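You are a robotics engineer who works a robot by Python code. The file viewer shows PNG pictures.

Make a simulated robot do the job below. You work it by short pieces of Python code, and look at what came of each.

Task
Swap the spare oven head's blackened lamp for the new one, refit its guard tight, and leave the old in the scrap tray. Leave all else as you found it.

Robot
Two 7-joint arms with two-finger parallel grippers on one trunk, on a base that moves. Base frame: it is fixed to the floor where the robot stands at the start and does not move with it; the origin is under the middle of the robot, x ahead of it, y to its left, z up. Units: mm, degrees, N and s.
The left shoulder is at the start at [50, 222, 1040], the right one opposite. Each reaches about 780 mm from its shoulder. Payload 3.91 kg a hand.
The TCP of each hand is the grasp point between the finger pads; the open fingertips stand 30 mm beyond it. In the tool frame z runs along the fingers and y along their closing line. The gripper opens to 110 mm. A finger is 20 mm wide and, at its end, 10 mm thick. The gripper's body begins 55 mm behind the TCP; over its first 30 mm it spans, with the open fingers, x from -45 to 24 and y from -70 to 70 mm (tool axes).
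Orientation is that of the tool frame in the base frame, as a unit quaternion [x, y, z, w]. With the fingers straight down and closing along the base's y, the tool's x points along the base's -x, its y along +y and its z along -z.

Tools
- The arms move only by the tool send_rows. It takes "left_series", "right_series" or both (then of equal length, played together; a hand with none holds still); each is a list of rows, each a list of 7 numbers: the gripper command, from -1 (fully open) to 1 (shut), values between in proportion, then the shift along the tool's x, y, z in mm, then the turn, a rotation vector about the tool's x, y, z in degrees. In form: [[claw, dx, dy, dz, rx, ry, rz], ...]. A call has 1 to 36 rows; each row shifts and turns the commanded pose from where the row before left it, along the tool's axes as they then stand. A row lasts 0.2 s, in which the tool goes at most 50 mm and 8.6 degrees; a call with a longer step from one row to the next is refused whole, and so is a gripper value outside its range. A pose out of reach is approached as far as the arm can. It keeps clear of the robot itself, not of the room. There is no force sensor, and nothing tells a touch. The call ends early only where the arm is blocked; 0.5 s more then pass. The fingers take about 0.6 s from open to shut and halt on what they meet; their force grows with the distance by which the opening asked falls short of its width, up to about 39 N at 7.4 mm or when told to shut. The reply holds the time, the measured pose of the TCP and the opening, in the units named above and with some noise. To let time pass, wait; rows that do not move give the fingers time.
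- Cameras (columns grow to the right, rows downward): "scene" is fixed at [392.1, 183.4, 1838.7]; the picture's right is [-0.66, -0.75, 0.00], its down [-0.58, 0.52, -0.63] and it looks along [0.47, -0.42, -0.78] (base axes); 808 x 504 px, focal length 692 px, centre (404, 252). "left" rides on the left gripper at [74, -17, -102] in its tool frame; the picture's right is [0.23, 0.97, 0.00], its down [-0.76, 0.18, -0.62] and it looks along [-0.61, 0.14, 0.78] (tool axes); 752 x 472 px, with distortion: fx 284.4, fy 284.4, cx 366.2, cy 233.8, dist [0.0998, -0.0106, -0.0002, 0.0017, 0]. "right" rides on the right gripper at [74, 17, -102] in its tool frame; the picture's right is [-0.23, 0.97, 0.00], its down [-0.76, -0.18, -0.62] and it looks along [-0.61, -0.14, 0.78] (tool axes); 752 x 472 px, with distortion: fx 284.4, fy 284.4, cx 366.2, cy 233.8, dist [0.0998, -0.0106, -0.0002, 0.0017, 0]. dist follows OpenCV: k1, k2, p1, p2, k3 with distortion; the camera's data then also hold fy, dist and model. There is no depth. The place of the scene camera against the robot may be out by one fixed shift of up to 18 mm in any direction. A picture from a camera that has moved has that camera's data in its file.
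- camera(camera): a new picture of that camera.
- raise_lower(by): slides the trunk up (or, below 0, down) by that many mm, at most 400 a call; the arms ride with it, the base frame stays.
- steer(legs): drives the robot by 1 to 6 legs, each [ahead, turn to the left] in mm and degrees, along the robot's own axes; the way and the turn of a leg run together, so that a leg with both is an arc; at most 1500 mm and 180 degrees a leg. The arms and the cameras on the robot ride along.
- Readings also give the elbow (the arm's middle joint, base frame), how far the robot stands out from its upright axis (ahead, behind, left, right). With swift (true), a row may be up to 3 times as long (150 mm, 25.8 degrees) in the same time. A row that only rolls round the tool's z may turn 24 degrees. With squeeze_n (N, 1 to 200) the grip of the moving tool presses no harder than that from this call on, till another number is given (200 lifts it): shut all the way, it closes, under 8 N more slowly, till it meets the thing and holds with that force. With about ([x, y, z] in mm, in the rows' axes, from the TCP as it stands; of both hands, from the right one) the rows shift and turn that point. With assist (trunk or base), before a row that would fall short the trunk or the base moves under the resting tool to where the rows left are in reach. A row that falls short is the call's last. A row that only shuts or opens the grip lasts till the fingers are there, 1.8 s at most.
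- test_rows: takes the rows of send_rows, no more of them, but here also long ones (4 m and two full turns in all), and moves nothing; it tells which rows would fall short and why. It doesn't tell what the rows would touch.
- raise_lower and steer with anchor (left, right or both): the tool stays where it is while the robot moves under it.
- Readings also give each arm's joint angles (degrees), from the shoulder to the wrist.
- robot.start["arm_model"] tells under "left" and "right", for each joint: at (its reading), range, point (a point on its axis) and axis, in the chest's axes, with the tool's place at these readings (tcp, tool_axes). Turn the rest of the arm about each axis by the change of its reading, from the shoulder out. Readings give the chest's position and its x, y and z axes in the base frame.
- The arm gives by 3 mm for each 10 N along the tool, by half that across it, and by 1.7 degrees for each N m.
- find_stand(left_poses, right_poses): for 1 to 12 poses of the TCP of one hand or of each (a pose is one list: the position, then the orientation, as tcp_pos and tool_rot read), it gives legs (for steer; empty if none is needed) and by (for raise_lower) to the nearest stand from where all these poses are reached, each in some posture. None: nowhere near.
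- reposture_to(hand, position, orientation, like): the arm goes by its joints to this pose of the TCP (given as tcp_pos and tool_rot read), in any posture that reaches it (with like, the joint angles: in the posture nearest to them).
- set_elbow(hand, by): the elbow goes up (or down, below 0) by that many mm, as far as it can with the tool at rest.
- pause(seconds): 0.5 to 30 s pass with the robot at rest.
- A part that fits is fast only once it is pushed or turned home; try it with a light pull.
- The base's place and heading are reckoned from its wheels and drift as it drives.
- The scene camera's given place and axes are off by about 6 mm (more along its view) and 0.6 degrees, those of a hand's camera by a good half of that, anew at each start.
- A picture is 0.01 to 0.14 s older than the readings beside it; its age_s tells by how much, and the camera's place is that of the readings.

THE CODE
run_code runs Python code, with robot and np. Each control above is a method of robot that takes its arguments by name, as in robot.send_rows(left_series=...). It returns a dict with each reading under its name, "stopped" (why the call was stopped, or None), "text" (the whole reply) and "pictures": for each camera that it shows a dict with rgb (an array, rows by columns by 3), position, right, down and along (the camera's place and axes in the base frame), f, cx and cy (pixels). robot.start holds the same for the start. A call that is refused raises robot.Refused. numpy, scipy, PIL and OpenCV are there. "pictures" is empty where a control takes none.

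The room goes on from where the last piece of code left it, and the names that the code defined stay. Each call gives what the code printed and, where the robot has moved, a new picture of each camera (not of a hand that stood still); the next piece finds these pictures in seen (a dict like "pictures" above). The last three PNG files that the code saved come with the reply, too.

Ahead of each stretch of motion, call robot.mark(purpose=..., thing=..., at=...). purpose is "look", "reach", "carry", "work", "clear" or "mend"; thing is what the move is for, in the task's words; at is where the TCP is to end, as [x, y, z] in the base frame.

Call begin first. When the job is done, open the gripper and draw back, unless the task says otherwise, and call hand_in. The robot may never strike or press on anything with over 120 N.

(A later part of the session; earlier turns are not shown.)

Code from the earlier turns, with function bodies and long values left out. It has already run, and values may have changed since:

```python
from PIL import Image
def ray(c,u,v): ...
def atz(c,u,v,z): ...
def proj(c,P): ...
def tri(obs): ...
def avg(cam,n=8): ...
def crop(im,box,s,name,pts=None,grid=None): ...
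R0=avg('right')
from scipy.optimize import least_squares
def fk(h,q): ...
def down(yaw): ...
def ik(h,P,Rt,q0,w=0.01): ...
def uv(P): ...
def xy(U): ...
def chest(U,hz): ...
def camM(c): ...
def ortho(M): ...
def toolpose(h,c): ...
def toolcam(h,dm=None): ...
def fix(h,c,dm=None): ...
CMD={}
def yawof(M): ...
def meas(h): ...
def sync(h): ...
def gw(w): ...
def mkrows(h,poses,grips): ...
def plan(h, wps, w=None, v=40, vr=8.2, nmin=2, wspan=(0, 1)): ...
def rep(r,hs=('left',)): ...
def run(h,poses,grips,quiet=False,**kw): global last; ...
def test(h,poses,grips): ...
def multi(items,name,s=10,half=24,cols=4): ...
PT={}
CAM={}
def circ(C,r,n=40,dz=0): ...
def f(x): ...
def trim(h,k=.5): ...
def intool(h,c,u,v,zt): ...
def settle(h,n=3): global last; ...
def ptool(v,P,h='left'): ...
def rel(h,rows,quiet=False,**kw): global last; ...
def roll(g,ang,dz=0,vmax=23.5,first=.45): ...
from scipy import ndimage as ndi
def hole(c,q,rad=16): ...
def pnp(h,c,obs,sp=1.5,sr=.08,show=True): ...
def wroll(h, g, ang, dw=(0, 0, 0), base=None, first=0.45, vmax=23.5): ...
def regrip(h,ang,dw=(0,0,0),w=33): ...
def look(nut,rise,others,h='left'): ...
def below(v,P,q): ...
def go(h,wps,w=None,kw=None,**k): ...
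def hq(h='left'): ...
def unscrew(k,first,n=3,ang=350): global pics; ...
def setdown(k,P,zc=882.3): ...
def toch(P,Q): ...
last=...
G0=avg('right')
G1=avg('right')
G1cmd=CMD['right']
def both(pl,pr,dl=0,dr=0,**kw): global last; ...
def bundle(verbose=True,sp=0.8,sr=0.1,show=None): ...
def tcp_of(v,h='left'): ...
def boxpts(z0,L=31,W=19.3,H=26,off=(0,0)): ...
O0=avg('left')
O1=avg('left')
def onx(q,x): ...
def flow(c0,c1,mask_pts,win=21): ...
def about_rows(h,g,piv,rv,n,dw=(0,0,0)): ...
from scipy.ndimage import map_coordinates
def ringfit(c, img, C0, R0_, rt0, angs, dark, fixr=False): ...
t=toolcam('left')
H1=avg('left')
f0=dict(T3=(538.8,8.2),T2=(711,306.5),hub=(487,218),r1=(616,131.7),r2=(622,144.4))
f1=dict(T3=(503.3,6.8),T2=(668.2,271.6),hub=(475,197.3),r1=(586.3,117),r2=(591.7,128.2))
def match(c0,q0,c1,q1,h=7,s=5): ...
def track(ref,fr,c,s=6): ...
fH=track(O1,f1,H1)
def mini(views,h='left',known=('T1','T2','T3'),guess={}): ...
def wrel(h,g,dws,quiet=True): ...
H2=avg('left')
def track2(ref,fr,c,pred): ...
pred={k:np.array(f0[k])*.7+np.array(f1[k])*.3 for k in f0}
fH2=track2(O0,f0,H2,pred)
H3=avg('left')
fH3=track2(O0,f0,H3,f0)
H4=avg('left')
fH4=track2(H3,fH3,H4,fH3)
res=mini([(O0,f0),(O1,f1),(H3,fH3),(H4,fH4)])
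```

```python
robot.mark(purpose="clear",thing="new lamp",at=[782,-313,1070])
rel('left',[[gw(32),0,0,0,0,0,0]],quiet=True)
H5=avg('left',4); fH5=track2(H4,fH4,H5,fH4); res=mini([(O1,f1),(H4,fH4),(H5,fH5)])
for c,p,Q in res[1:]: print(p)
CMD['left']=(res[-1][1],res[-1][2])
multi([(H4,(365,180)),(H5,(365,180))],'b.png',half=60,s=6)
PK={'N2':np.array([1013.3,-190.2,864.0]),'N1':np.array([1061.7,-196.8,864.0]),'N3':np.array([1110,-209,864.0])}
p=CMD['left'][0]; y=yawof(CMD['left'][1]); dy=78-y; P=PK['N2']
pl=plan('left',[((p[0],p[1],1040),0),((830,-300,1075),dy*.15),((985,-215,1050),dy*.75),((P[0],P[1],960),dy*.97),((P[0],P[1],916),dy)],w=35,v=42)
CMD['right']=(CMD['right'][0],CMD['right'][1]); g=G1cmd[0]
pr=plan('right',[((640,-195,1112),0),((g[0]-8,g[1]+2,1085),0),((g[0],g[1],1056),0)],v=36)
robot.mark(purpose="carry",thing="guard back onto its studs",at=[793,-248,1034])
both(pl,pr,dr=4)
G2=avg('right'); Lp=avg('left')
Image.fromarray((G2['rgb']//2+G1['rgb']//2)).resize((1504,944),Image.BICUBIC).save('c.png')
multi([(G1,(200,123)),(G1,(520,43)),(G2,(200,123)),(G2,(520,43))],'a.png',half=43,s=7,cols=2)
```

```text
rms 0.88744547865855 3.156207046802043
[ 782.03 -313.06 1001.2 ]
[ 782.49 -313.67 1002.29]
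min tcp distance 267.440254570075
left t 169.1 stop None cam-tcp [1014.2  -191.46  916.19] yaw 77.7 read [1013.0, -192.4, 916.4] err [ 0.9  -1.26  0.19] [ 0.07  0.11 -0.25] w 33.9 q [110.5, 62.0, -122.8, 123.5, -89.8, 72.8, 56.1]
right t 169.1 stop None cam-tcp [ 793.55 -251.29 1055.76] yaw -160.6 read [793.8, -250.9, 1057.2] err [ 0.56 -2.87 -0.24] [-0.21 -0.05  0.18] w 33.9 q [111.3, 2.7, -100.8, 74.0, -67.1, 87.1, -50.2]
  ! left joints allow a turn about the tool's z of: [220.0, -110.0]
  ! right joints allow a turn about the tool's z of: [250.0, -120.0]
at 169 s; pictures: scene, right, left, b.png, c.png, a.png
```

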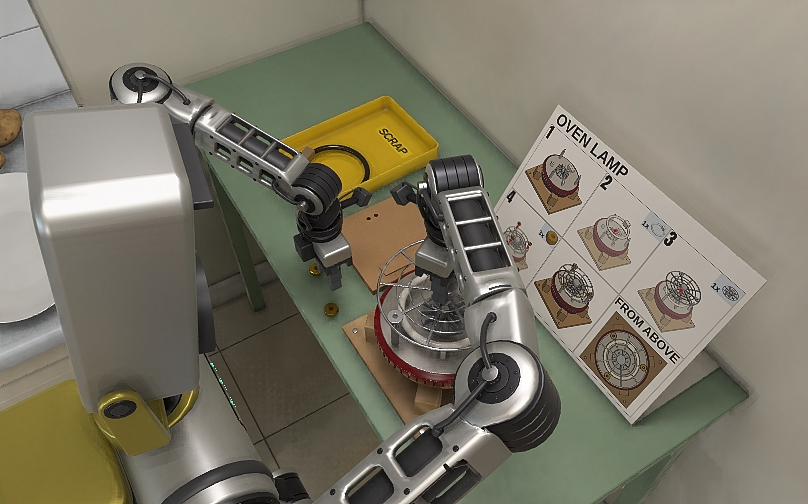

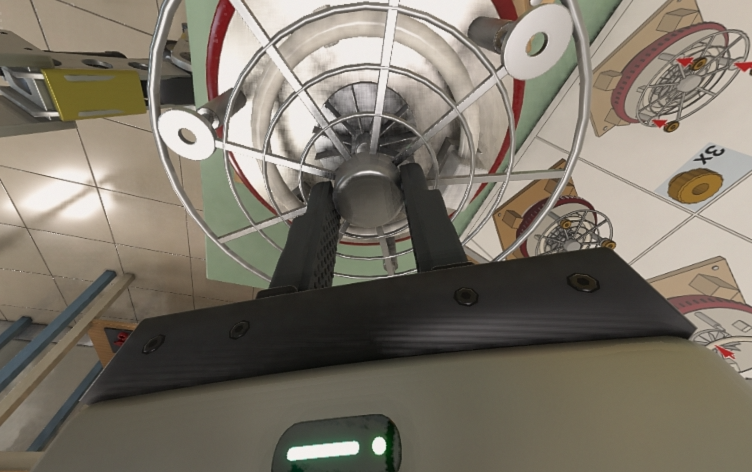

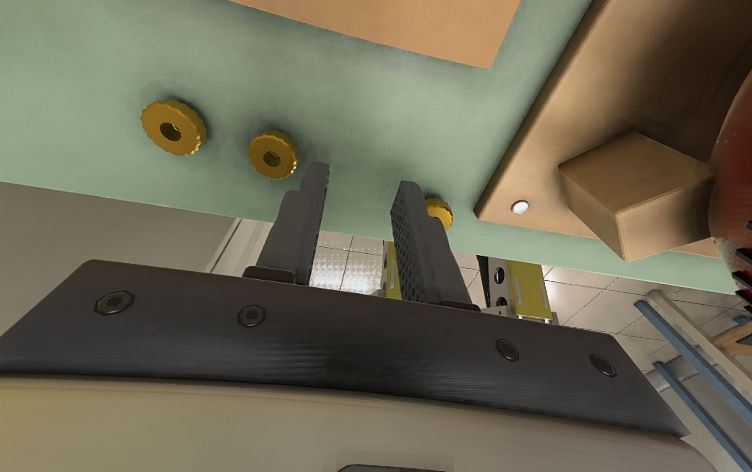

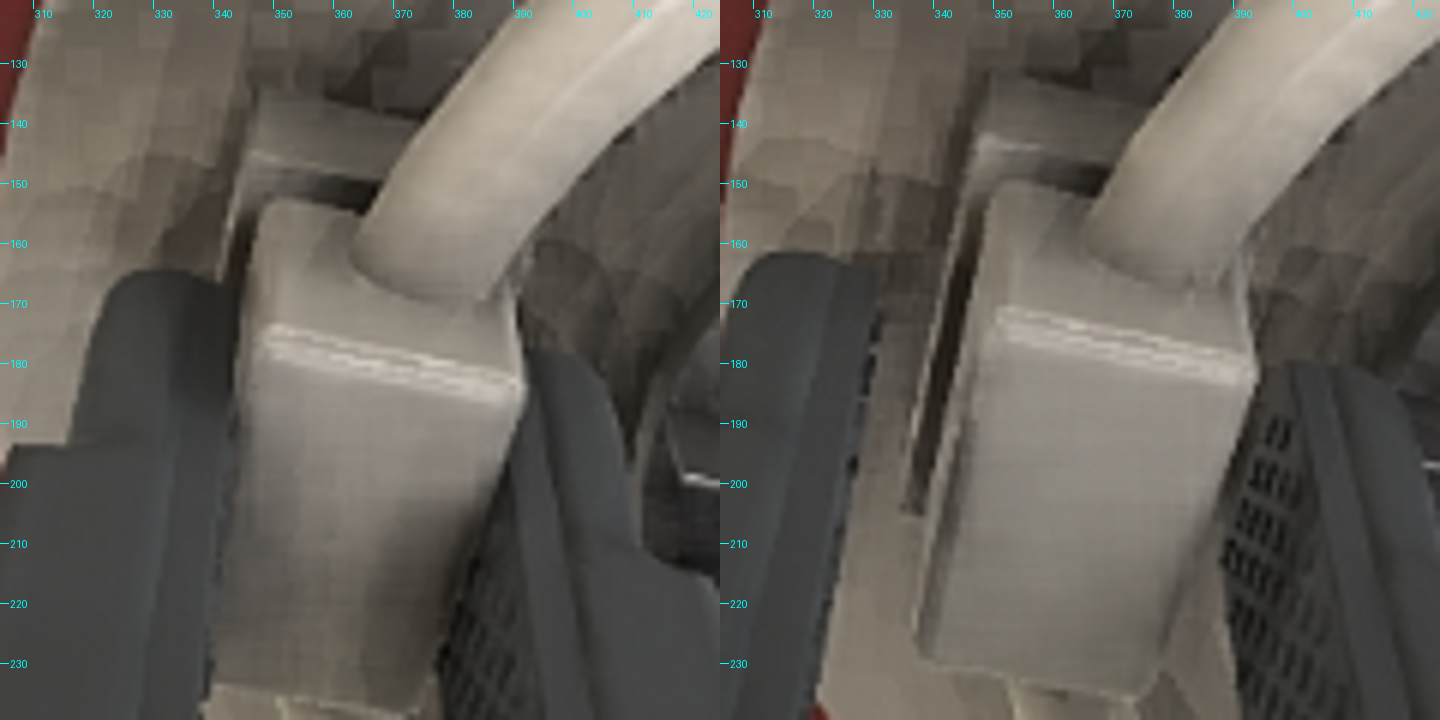

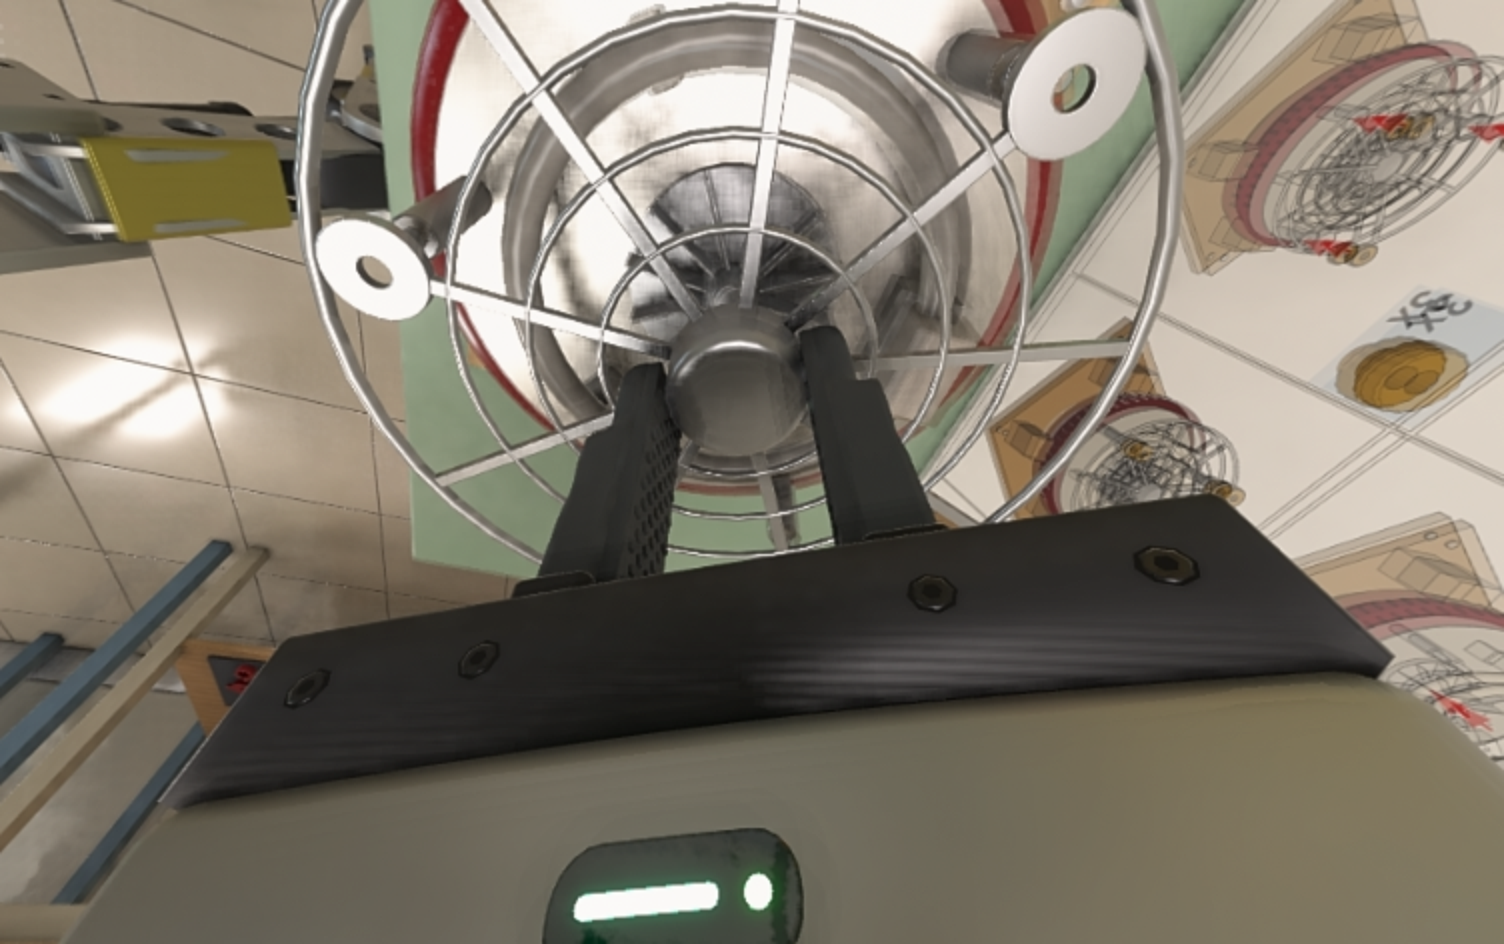

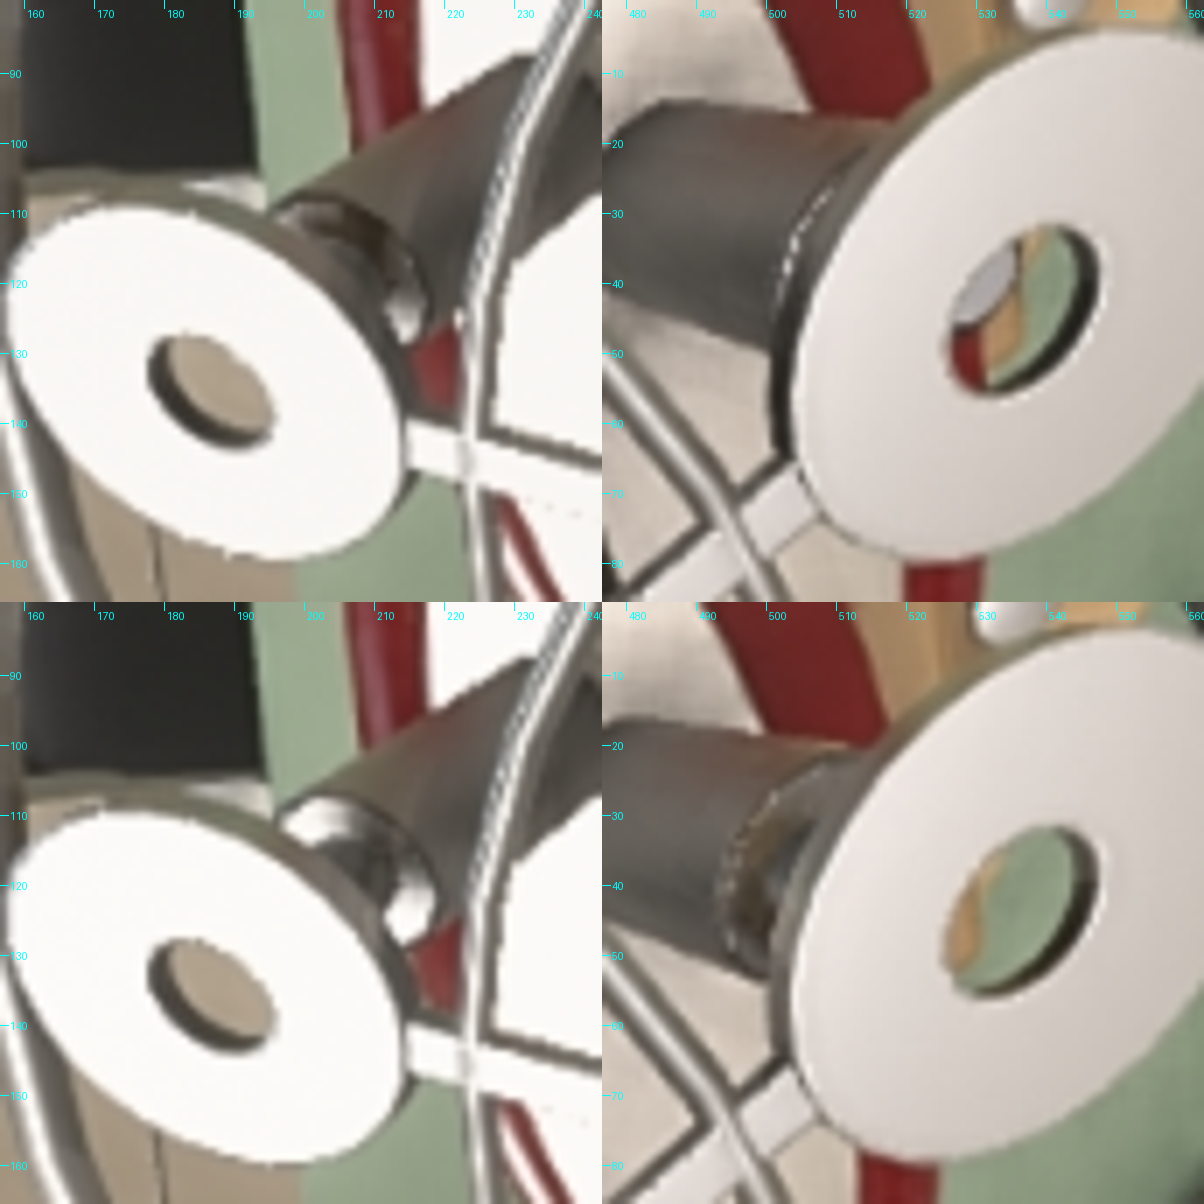

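```python
S9=avg('scene'); cS=dict(CAM['S']); c=fix('left',Lp)
crop(S9,(285,250,385,350),10,'a.png',grid=10)
crop(Lp,(390,160,550,280),7,'b.png',grid=10)
print('nut',atz(cS,331.3,308,864),uv(atz(cS,331.3,308,864)),'others',atz(c,170,131,864),atz(c,272,157,864))
print('table edge',uv(atz(c,100,197,849)),uv(atz(c,480,255,849)),'board corner',uv(atz(c,474,210,861)),'lamp board',atz(c,489,68,861.7),PT['b1'],'s3',atz(c,519.5,207,862),PT['s3'])
print(last['text'])
```

```text
nut [ 974.6  -163.45  864.  ] [988.18   8.27 864.  ] others [1107.92 -208.95  864.  ] [1061.84 -197.36  864.  ]
table edge [1184.79   46.04  849.  ] [927.64  49.48 849.  ] board corner [956.92   3.95 861.  ] lamp board [ 957.61 -238.54  861.7 ] [ 956.19 -239.16  861.73] s3 [ 916.95 -165.21  862.  ] [ 914.86 -165.7   862.12]
time: 169.1
left_tcp_pos: [1013.0, -192.4, 916.4]
left_tool_rot: [-0.628, 0.778, 0.002, 0.001]
left_width: 33.9
left_joint angles: [110.5, 62.0, -122.8, 123.5, -89.8, 72.8, 56.1]
left_elbow: [1262.3, -70.0, 1191.5]
right_tcp_pos: [793.8, -250.9, 1057.2]
right_tool_rot: [0.986, 0.168, -0.001, 0.001]
right_width: 33.9
right_joint angles: [111.3, 2.7, -100.8, 74.0, -67.1, 87.1, -50.2]
right_elbow: [556.2, -84.9, 1255.2]
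left joints allow a turn about the tool's z of: [220.0, -110.0]
right joints allow a turn about the tool's z of: [250.0, -120.0]
trunk travel left (down, up): [-390.0, 92.0]
robot x, y, heading: [828.8, 201.6, -99.6]
stands out: [513.0, 293.0, 547.0, 293.0]
chest position: [823.6, 203.1, 1148.2]
chest axes: [[-0.1655, -0.9862, -0.0001], [0.9862, -0.1655, 0.0001], [-0.0001, -0.0001, 1.0]]
at 169 s; pictures: a.png, b.png
```

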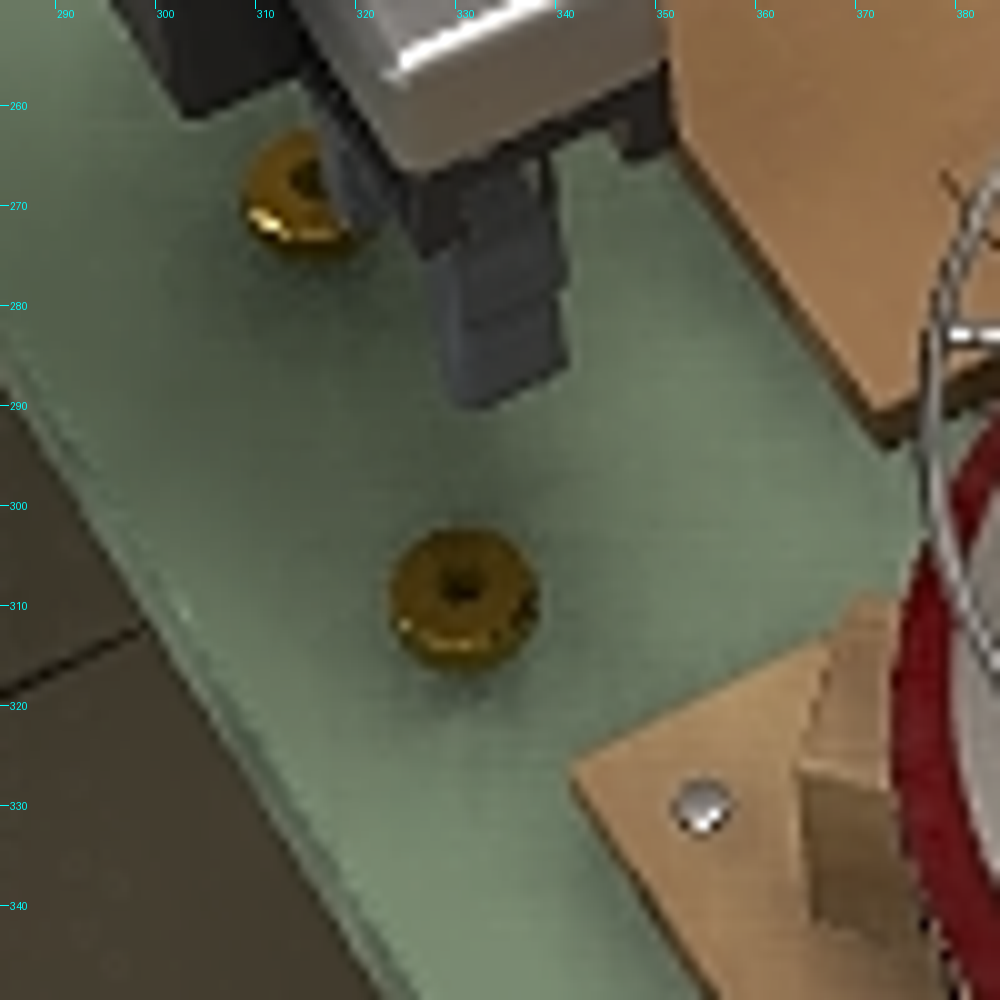

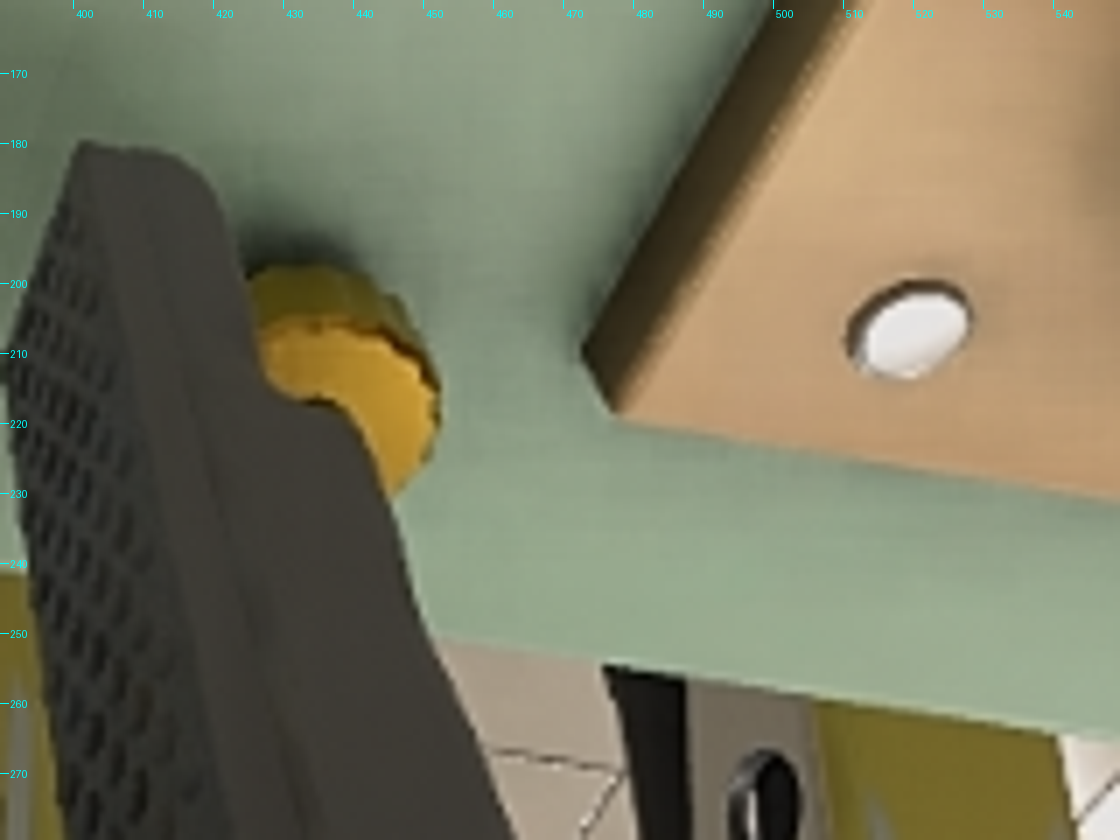

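```python
c1=fix('right',G1)
# card plane from its corners
A_=atz(CAM['S'],631.5,424,850);B_=atz(CAM['S'],472,243,850)
Xc,e=tri([(CAM['S'],733,294.5),(fix('right',R0),270.5,265)]); print(Xc,e)
nrm=np.cross(B_-A_,Xc-A_); nrm/=np.linalg.norm(nrm)
def oncard(c,q):
    o,d=ray(c,*q); return o+d*((A_-o)@nrm)/(d@nrm)
feat={'ca':(709,63),'cb':(681,127),'cc':(604,135),'cd':(570,226),'ce':(614,249),'cf':(726,153),'cg':(728,260)}
W={k:oncard(c1,q) for k,q in feat.items()}
feat.update(tb=(207,279),pa=(236,90),pb=(476,27),fan=(347,108),rest=(327,8))
W['tb']=atz(c1,207,279,849); W['pa']=atz(c1,236,90,957); W['pb']=atz(c1,476,27,957); W['fan']=atz(c1,347,108,965); W['rest']=atz(c1,327,8,965)
def relpose(cref,c,feat,W,h='right',hw=6,thr=.8):
    c0=fix(h,cref); cc=fix(h,c); obs=[]
    for k in feat:
        q,v=match(cref,feat[k],c,proj(cc,W[k])+(np.array(feat[k])-proj(c0,W[k])),h=hw,s=5)
        if v>thr: obs.append((W[k],q))
        else: print('lost',k,round(v,2))
    return pnp(h,c,obs,sp=2,sr=.15)
print('G1',toolpose('right',G1)[0],yawof(toolpose('right',G1)[1]))
p2,cc2=relpose(G1,G2,feat,W); p0,cc0=relpose(G1,G0,feat,W)
CAM['G2']=cc2; CAM['G0r']=cc0; CAM['G1']=c1
for v in('G0r','G1','G2'):
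    p,Q=tcp_of(v,'right'); print(v,p,'yaw %.2f'%yawof(Q),np.round(Q.apply([0,0,1]),4).tolist(),'guard centre',p+Q.apply([0,0,33]))
```

```text
[ 498.91 -484.16 1095.1 ] [1.1285394568625111, 1.128539456862291]
G1 [ 791.74 -249.34 1051.24] -160.68603022182538
lost ce 0.73
pnp tcp [ 792.76 -250.27 1055.42] d [-0.79  1.02 -0.34 -0.08  0.01 -0.05] res [ 0.11 -0.03  0.07  0.01  0.16  0.04  0.02 -0.1   0.07 -0.02  0.04 -0.29
 -0.58 -0.01  0.41 -0.31  0.39  0.1  -2.01 -0.65  0.74  0.93]
lost cf 0.65
lost pa 0.6
lost fan 0.78
pnp tcp [ 792.68 -249.97 1034.8 ] d [-0.51 -0.39  0.3   0.09  0.17  0.05] res [-0.36  0.37 -0.68  0.2  -0.67 -0.55 -1.28 -0.24 -2.07  0.19  3.14 -0.37
 -0.48 -1.69  0.61 -0.65  0.05  1.19]
G0r [ 792.68 -249.97 1034.8 ] yaw -160.56 [-0.0027, -0.0019, -1.0] guard centre [ 792.59 -250.04 1001.8 ]
G1 [ 791.74 -249.34 1051.24] yaw -160.69 [0.001, -0.0021, -1.0] guard centre [ 791.78 -249.41 1018.24]
G2 [ 792.76 -250.27 1055.42] yaw -160.67 [0.0008, -0.005, -1.0] guard centre [ 792.78 -250.44 1022.42]
at 169 s; pictures: none, as the robot has not moved
```

```python
wrel('right',1,[(-.4,.5,-5),(-.2,.3,-4.5)],quiet=False)
G3=avg('right')
tr=toolcam('right')
def onz(q,z,tc): o,d=ray(tc,*q); return o+d*(z-o[2])/d[2]
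T1t=onz((549,47.5),24.5,tr);T2t=onz((174,144.3),24.5,tr); print(T1t,T2t,np.linalg.norm(T1t-T2t))
pp=[proj(tr,circ(T+[0,0,12.6],2.15,16)) for T in(T2t,T1t)]
multi([(G3,(186,135),pp[0]),(G3,(537,43),pp[1]),(G0,(180,140),proj(tr,circ(T2t,2.15,16))),(G0,(543,45),proj(tr,circ(T1t,2.15,16)))],'a.png',half=22,s=14,cols=2)
```

```text
right t 169.8 stop None cam-tcp [ 793.55 -248.64 1045.52] yaw -160.7 read [791.5, -247.8, 1047.9] err [ 1.15 -1.02 -0.98] [-0.11 -0.22  0.13] w 33.9 q [110.5, 3.2, -101.3, 75.2, -67.7, 86.0, -49.7]
  ! right joints allow a turn about the tool's z of: [250.0, -120.0]
[43.23 75.03 24.5 ] [ 43.14 -76.6   24.5 ] 151.62784518933498
at 170 s; pictures: scene, right, a.png
```

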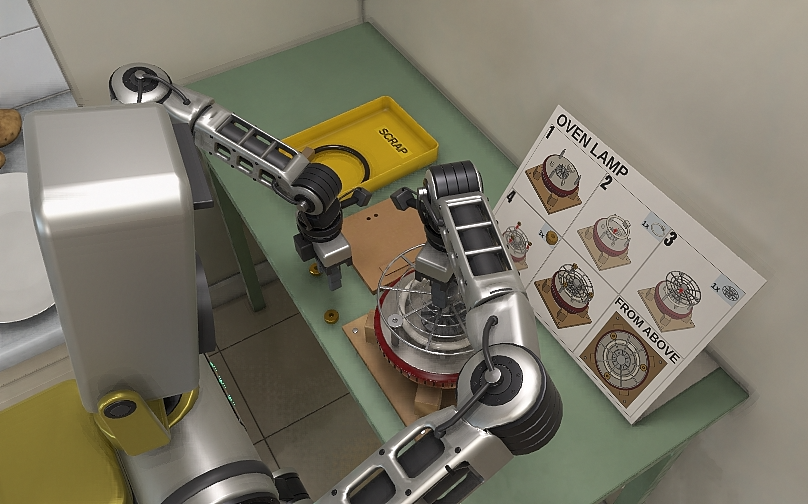

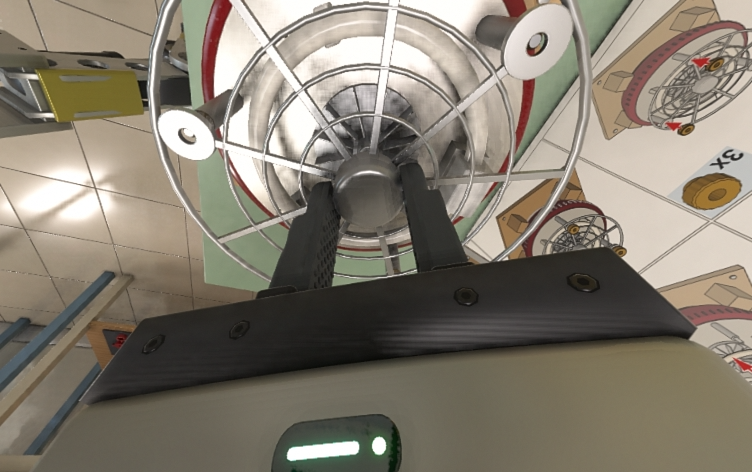

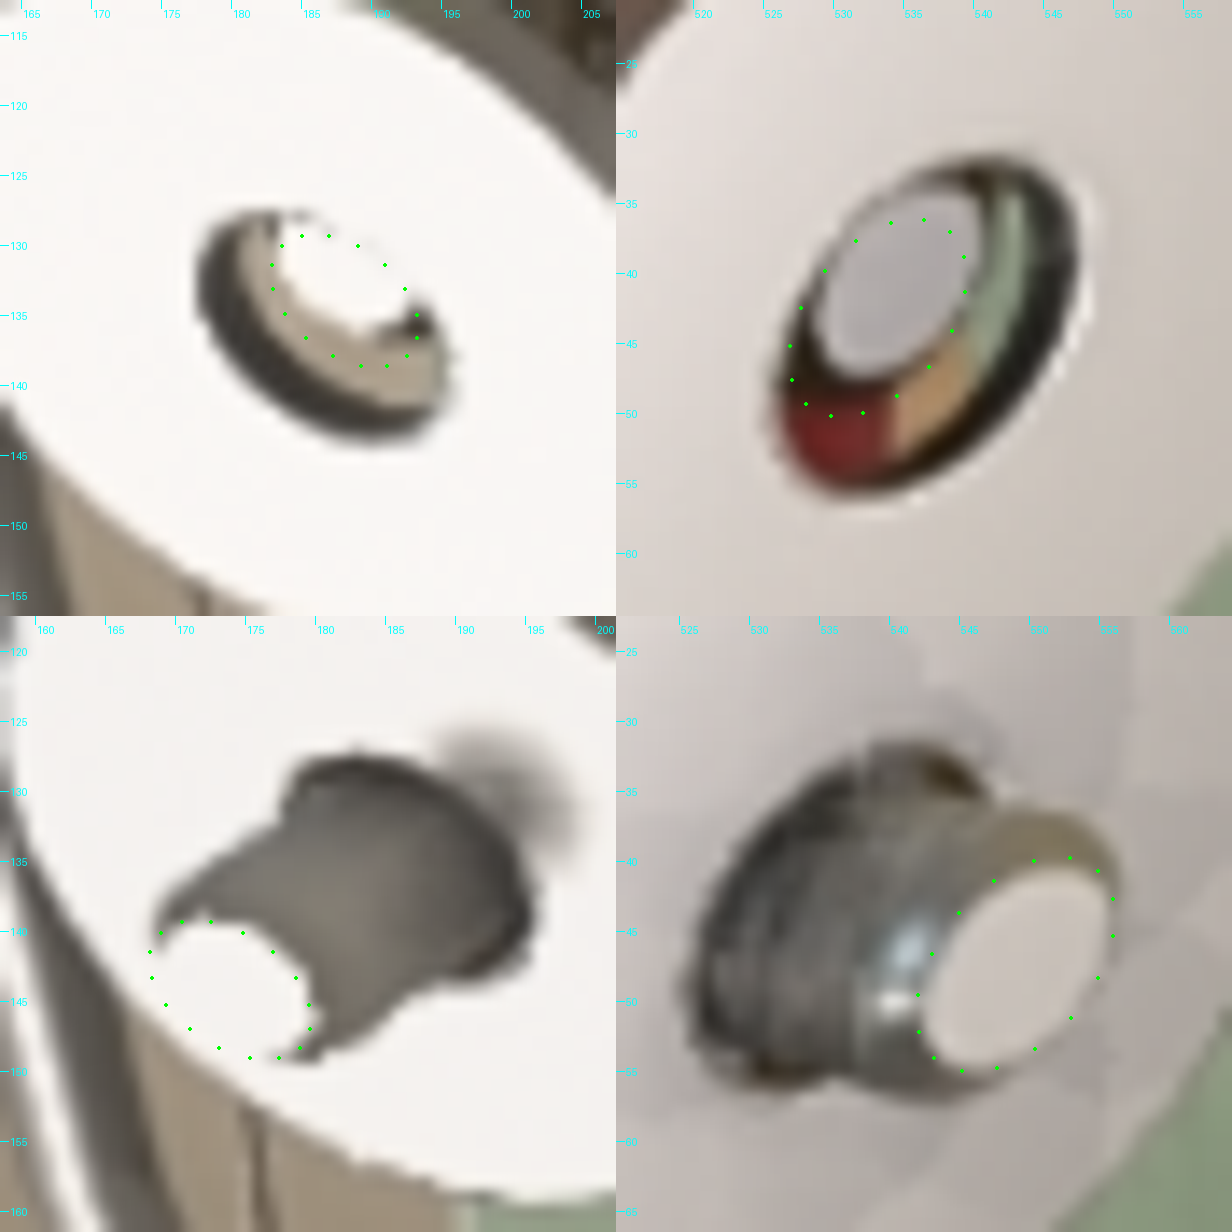

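```python
def solve_z(qa,qb,L=150.4):
    from scipy.optimize import brentq
    z=brentq(lambda z:np.linalg.norm(onz(qa,z,tr)-onz(qb,z,tr))-L,10,60); return onz(qa,z,tr),onz(qb,z,tr)
print(np.linalg.norm(PT['T1']-PT['T2']))
Hh=solve_z((186.4,135.6),(536.6,43.7)); Tt=solve_z((188.5,131.7),(534.7,40.7)); T0=solve_z((174,144.3),(549,47.5)); print(Hh,Tt,T0,sep='\n')
d=(Tt[0]+Tt[1]-Hh[0]-Hh[1])/2; rz=np.degrees(((Tt[0]-Hh[0])[0]-(Tt[1]-Hh[1])[0])/150); drop=(Tt[0]-T0[0])[2]; print(d,rz,drop)
assert np.abs(d[:2]).max()<2
robot.mark(purpose="work",thing="guard (seat it on the studs)",at=[793,-248,1034])
rel('right',[[1,d[0],d[1],.8,0,0,0],[1,0,0,2.2,0,0,0],[1,0,0,3.5,0,0,0],[1,0,0,3.5,0,0,0],[1,0,0,drop-10+1.2,0,0,0],[1,0,0,0,0,0,0]])
G4=avg('right')
multi([(G4,(180,140),proj(tr,circ(T2t,2.15,16))),(G4,(543,45),proj(tr,circ(T1t,2.15,16)))],'a.png',half=30,s=10,cols=2)
```

```text
150.39751640986728
(array([ 43.39, -75.56,  33.78]), array([43.48, 74.84, 33.78]))
(array([ 44.22, -75.27,  36.35]), array([44.09, 75.13, 36.35]))
(array([ 43.38, -75.85,  23.49]), array([43.47, 74.55, 23.49]))
[0.72 0.29 2.57] 0.08473404340442321 12.859939267921604
right t 171.1 stop None cam-tcp [ 793.47 -249.83 1034.71] yaw -160.6 read [793.8, -249.0, 1034.7] err [ 0.3  -2.18  2.27] [-0.12 -0.01  0.18] w 33.9 q [109.3, 3.1, -102.0, 75.6, -68.7, 84.8, -49.3]
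  ! right joints allow a turn about the tool's z of: [250.0, -120.0]
at 171 s; pictures: scene, right, a.png
```

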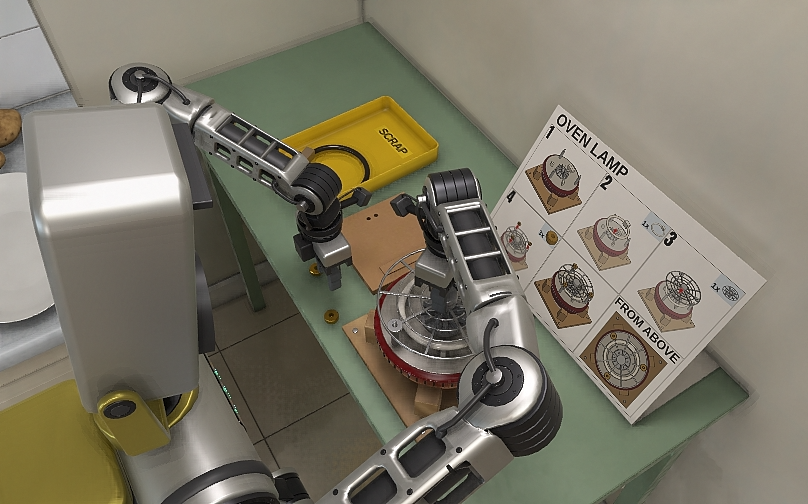

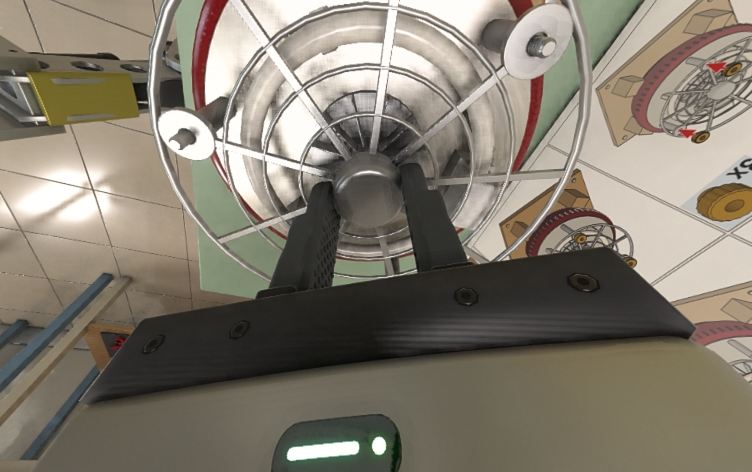

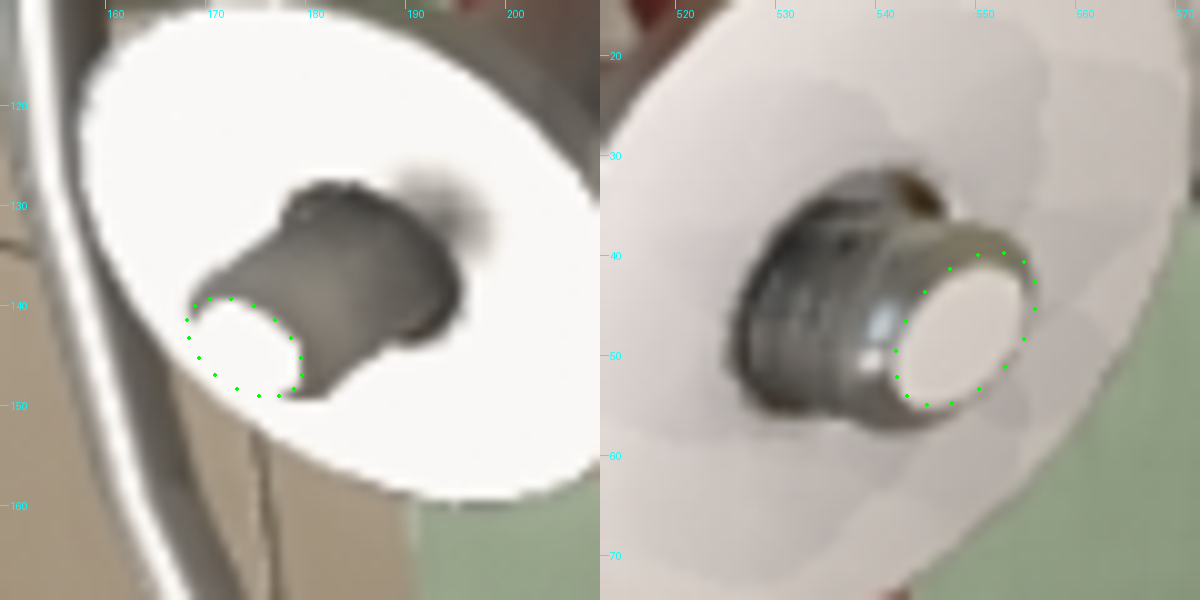

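```python
robot.mark(purpose="clear",thing="guard",at=[500,-140,1130])
rel('right',[[gw(50),0,0,0,0,0,0]],quiet=True)
CMD['right']=(np.array([793.2,-249.0,1033.5]),CMD['right'][1]); g=CMD['right'][0]
pr=plan('right',[((g[0],g[1],1066),0),((740,-228,1105),0),((500,-140,1130),0)],v=42)
trim('left',.7); y=yawof(CMD['left'][1]); PK['N2']=np.array([975.3,-163.3,864]); P=PK['N2']
pl=plan('left',[((P[0],P[1],914),160-y)],v=30)
robot.mark(purpose="reach",thing="first thumb nut on the table (right hand draws back)",at=[975,-163,884])
both(pl,pr,dl=1)
Lp=avg('left'); S10=avg('scene'); c=fix('left',Lp)
crop(Lp,(290,110,450,250),7,'a.png',grid=10,pts=proj(c,np.r_[circ(P,12),circ(P,4.5,12)]))
crop(S10,(370,230,525,390),7,'b.png',grid=10)
```

```text
min tcp distance 266.9608530730988
left t 174.8 stop None cam-tcp [ 974.25 -160.69  915.58] yaw 160.0 read [974.4, -162.4, 915.2] err [-1.05  2.61  1.58] [ 0.16 -0.11  0.01] w 33.9 q [110.4, 55.6, -122.4, 128.9, -90.4, 71.1, 149.7]
right t 174.8 stop None cam-tcp [ 500.37 -138.24 1131.24] yaw -160.5 read [498.8, -137.6, 1131.1] err [0.37 1.76 1.24] [-0.1  -0.06  0.29] w 50.0 q [124.6, 57.9, -99.3, 106.0, -66.8, 104.1, -69.3]
  ! left joints allow a turn about the tool's z of: [320.0, -20.0]
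  ! right joints allow a turn about the tool's z of: [250.0, -100.0]
at 175 s; pictures: scene, right, left, a.png, b.png
```

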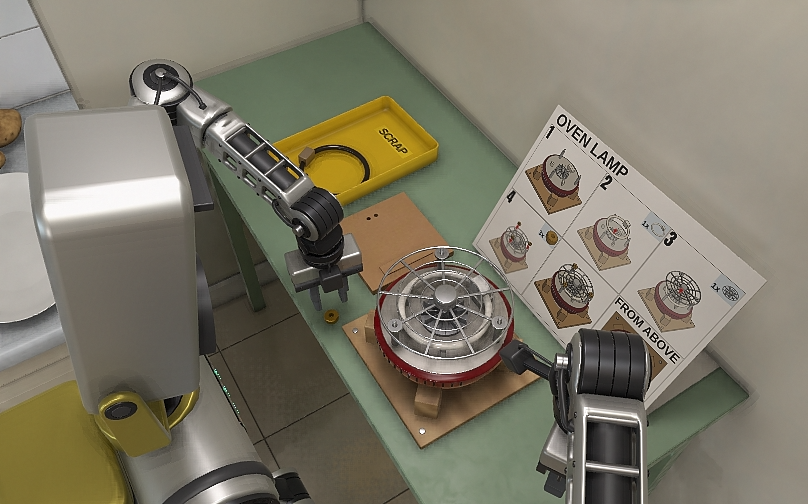

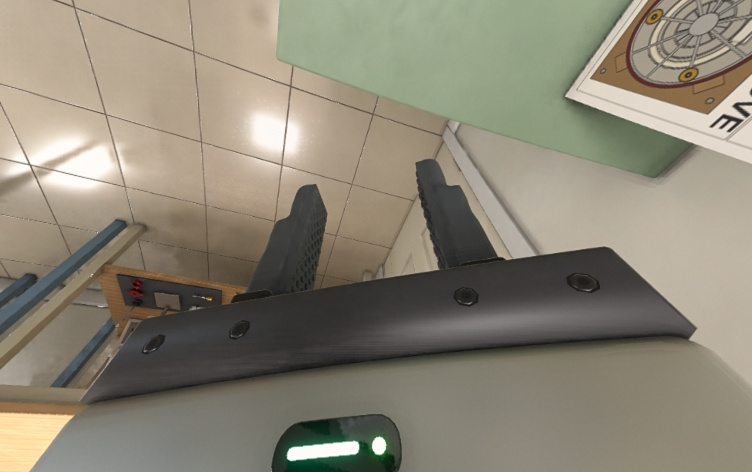

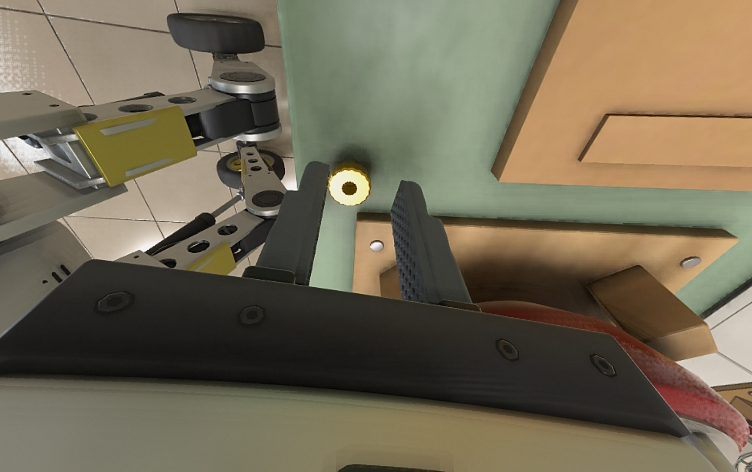

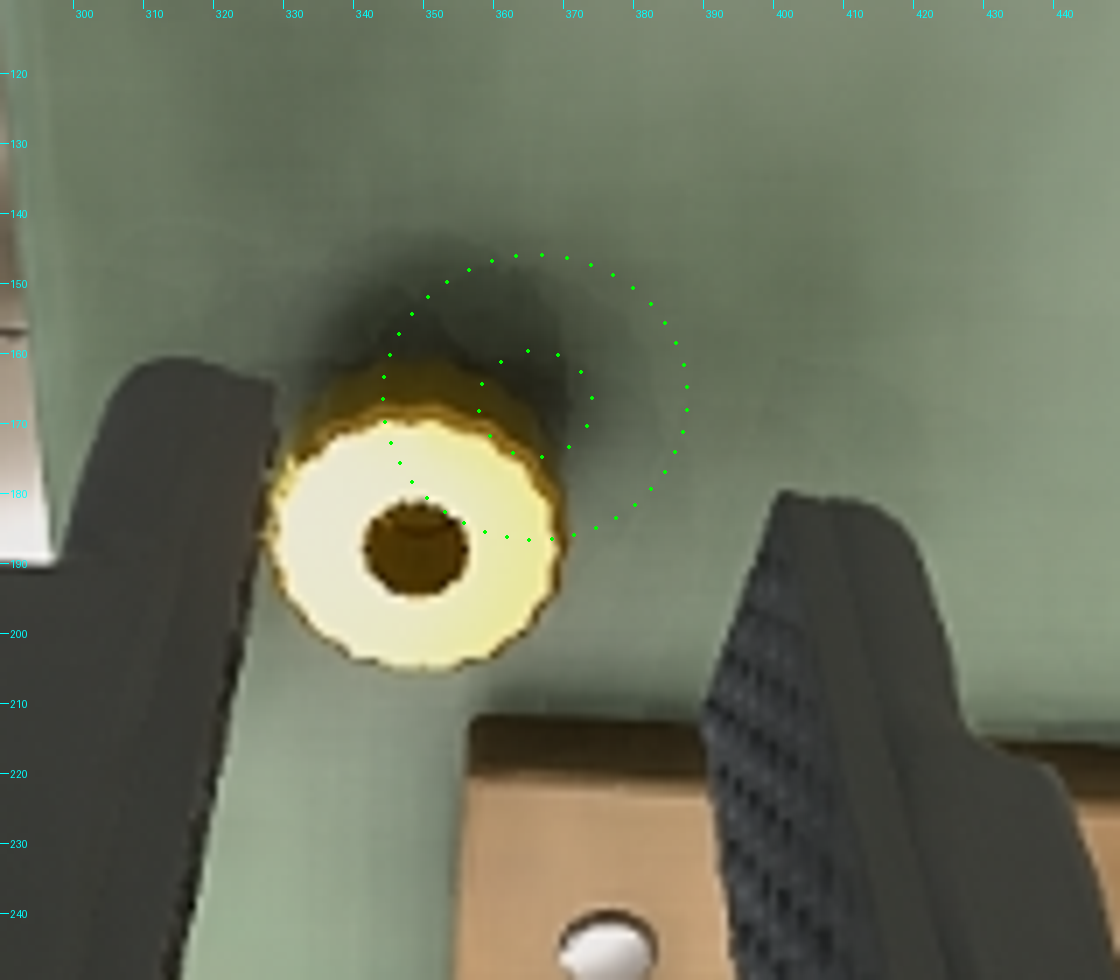

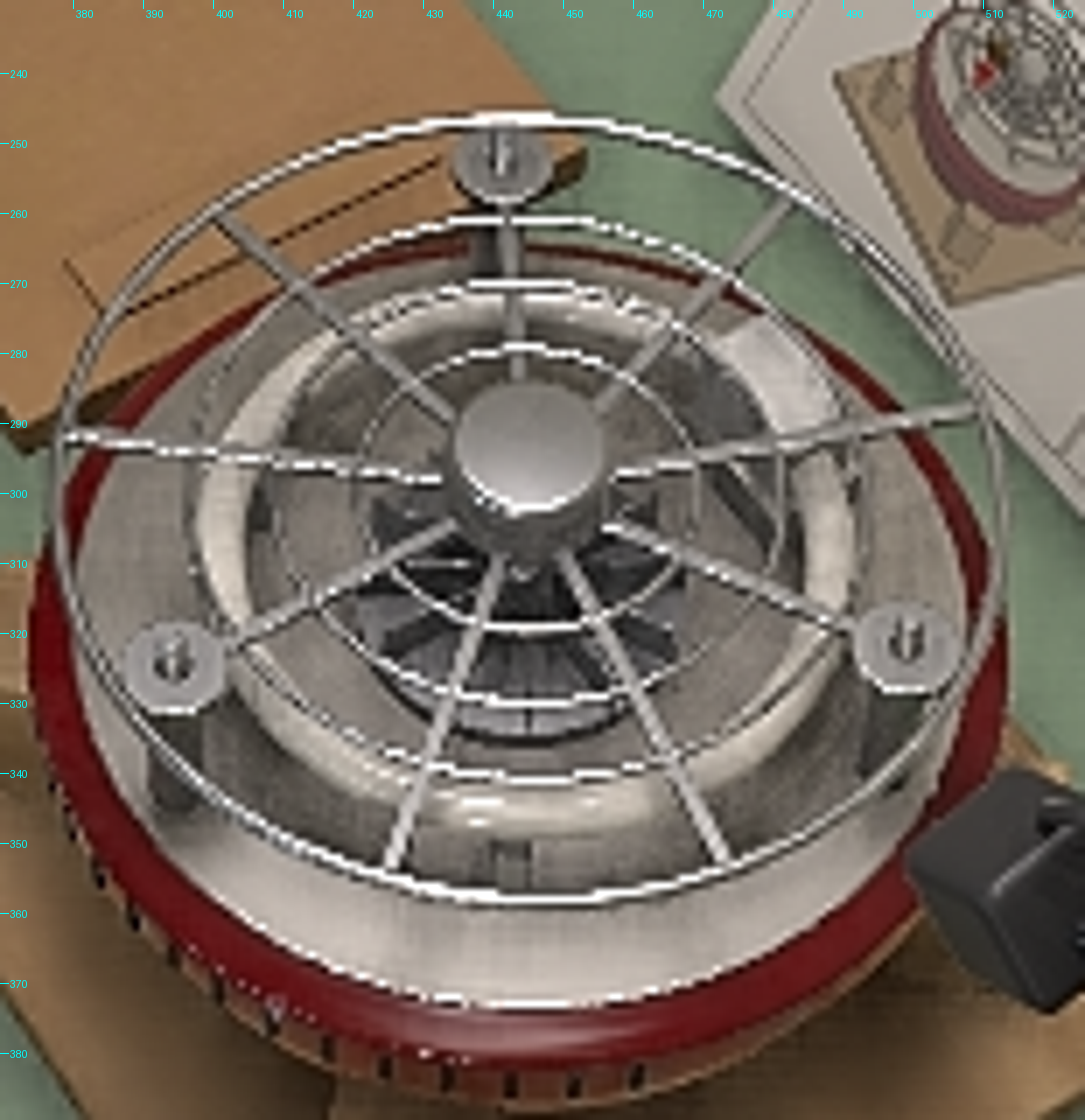

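```python
def hole2(c,q,rad=13):
    # centre of the nut's bore: fit an ellipse to the strongest edge round q
    g=ndi.gaussian_filter(c['rgb'].astype(float),(.5,.5,0)); q=np.array(q,float); ax=np.array([9.,7.7])*rad/13
    a=np.linspace(0,2*np.pi,48,endpoint=False); dirs=np.c_[np.cos(a),np.sin(a)]
    for rng in(4,2.5,1.5):
        s=np.arange(-rng,rng+.01,.2); E=q+dirs*ax; pts=E[:,None]+s[None,:,None]*dirs[:,None]
        pr=map_coordinates(g[...,0]+g[...,1]-g[...,2],[pts[...,1],pts[...,0]],order=1); M=E+s[np.gradient(pr,axis=1).argmax(1)][:,None]*dirs
        r=least_squares(lambda x:(np.linalg.norm((M-x[:2])/x[2:],axis=1)-1)*8,np.r_[q,ax],loss='cauchy',f_scale=.3); q=r.x[:2]; ax=r.x[2:]
    return q,ax
p,cc=pnp('left',Lp,[(PT['s3'],(376.5,245.5)),(PT['s4'],(691,262)),(PT['b1'],(499,181))])
q,ax=hole2(Lp,(349,188),11); P=atz(cc,*q,864.3); print(q,ax,P,uv(P)); PK['N2']=P
CAM['tmp']=cc; CMD['left']=tcp_of('tmp')
robot.mark(purpose="reach",thing="first thumb nut on the table",at=[round(P[0]),round(P[1]),884])
go('left',[((P[0],P[1],903),4),((P[0],P[1],884),8)],w=35,v=12)
Lq=avg('left'); q,ax=hole2(Lq,(361,200)); print(q,ax,intool('left',None,*q,19.7))
crop(Lq,(290,130,450,270),6,'a.png',grid=10,pts=proj(toolcam('left'),np.r_[circ([0,0,19.7],12),circ([0,0,19.7],4.5,12)]))
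```

```text
pnp tcp [ 973.8  -162.61  915.11] d [-0.45 -1.92 -0.47  0.08  0.01  0.06] res [ 0.29  0.75 -0.1  -0.11 -0.08 -0.53]
[348.99 188.02] [7.37 6.74] [ 963.6  -153.95  864.3 ] [975.7   15.72 864.3 ]
left t 176.3 stop None cam-tcp [ 966.1  -153.13  882.4 ] yaw 168.2 read [964.9, -153.4, 884.1] err [ 2.5   0.81 -1.6 ] [-0.15 -0.01  0.17] w 33.9 q [105.1, 52.8, -123.7, 129.1, -96.7, 67.5, 162.8]
  ! left joints allow a turn about the tool's z of: [330.0, -10.0]
[360.99 202.21] [9.48 7.82] [-0.86  0.21 19.7 ]
at 176 s; pictures: scene, left, a.png
```

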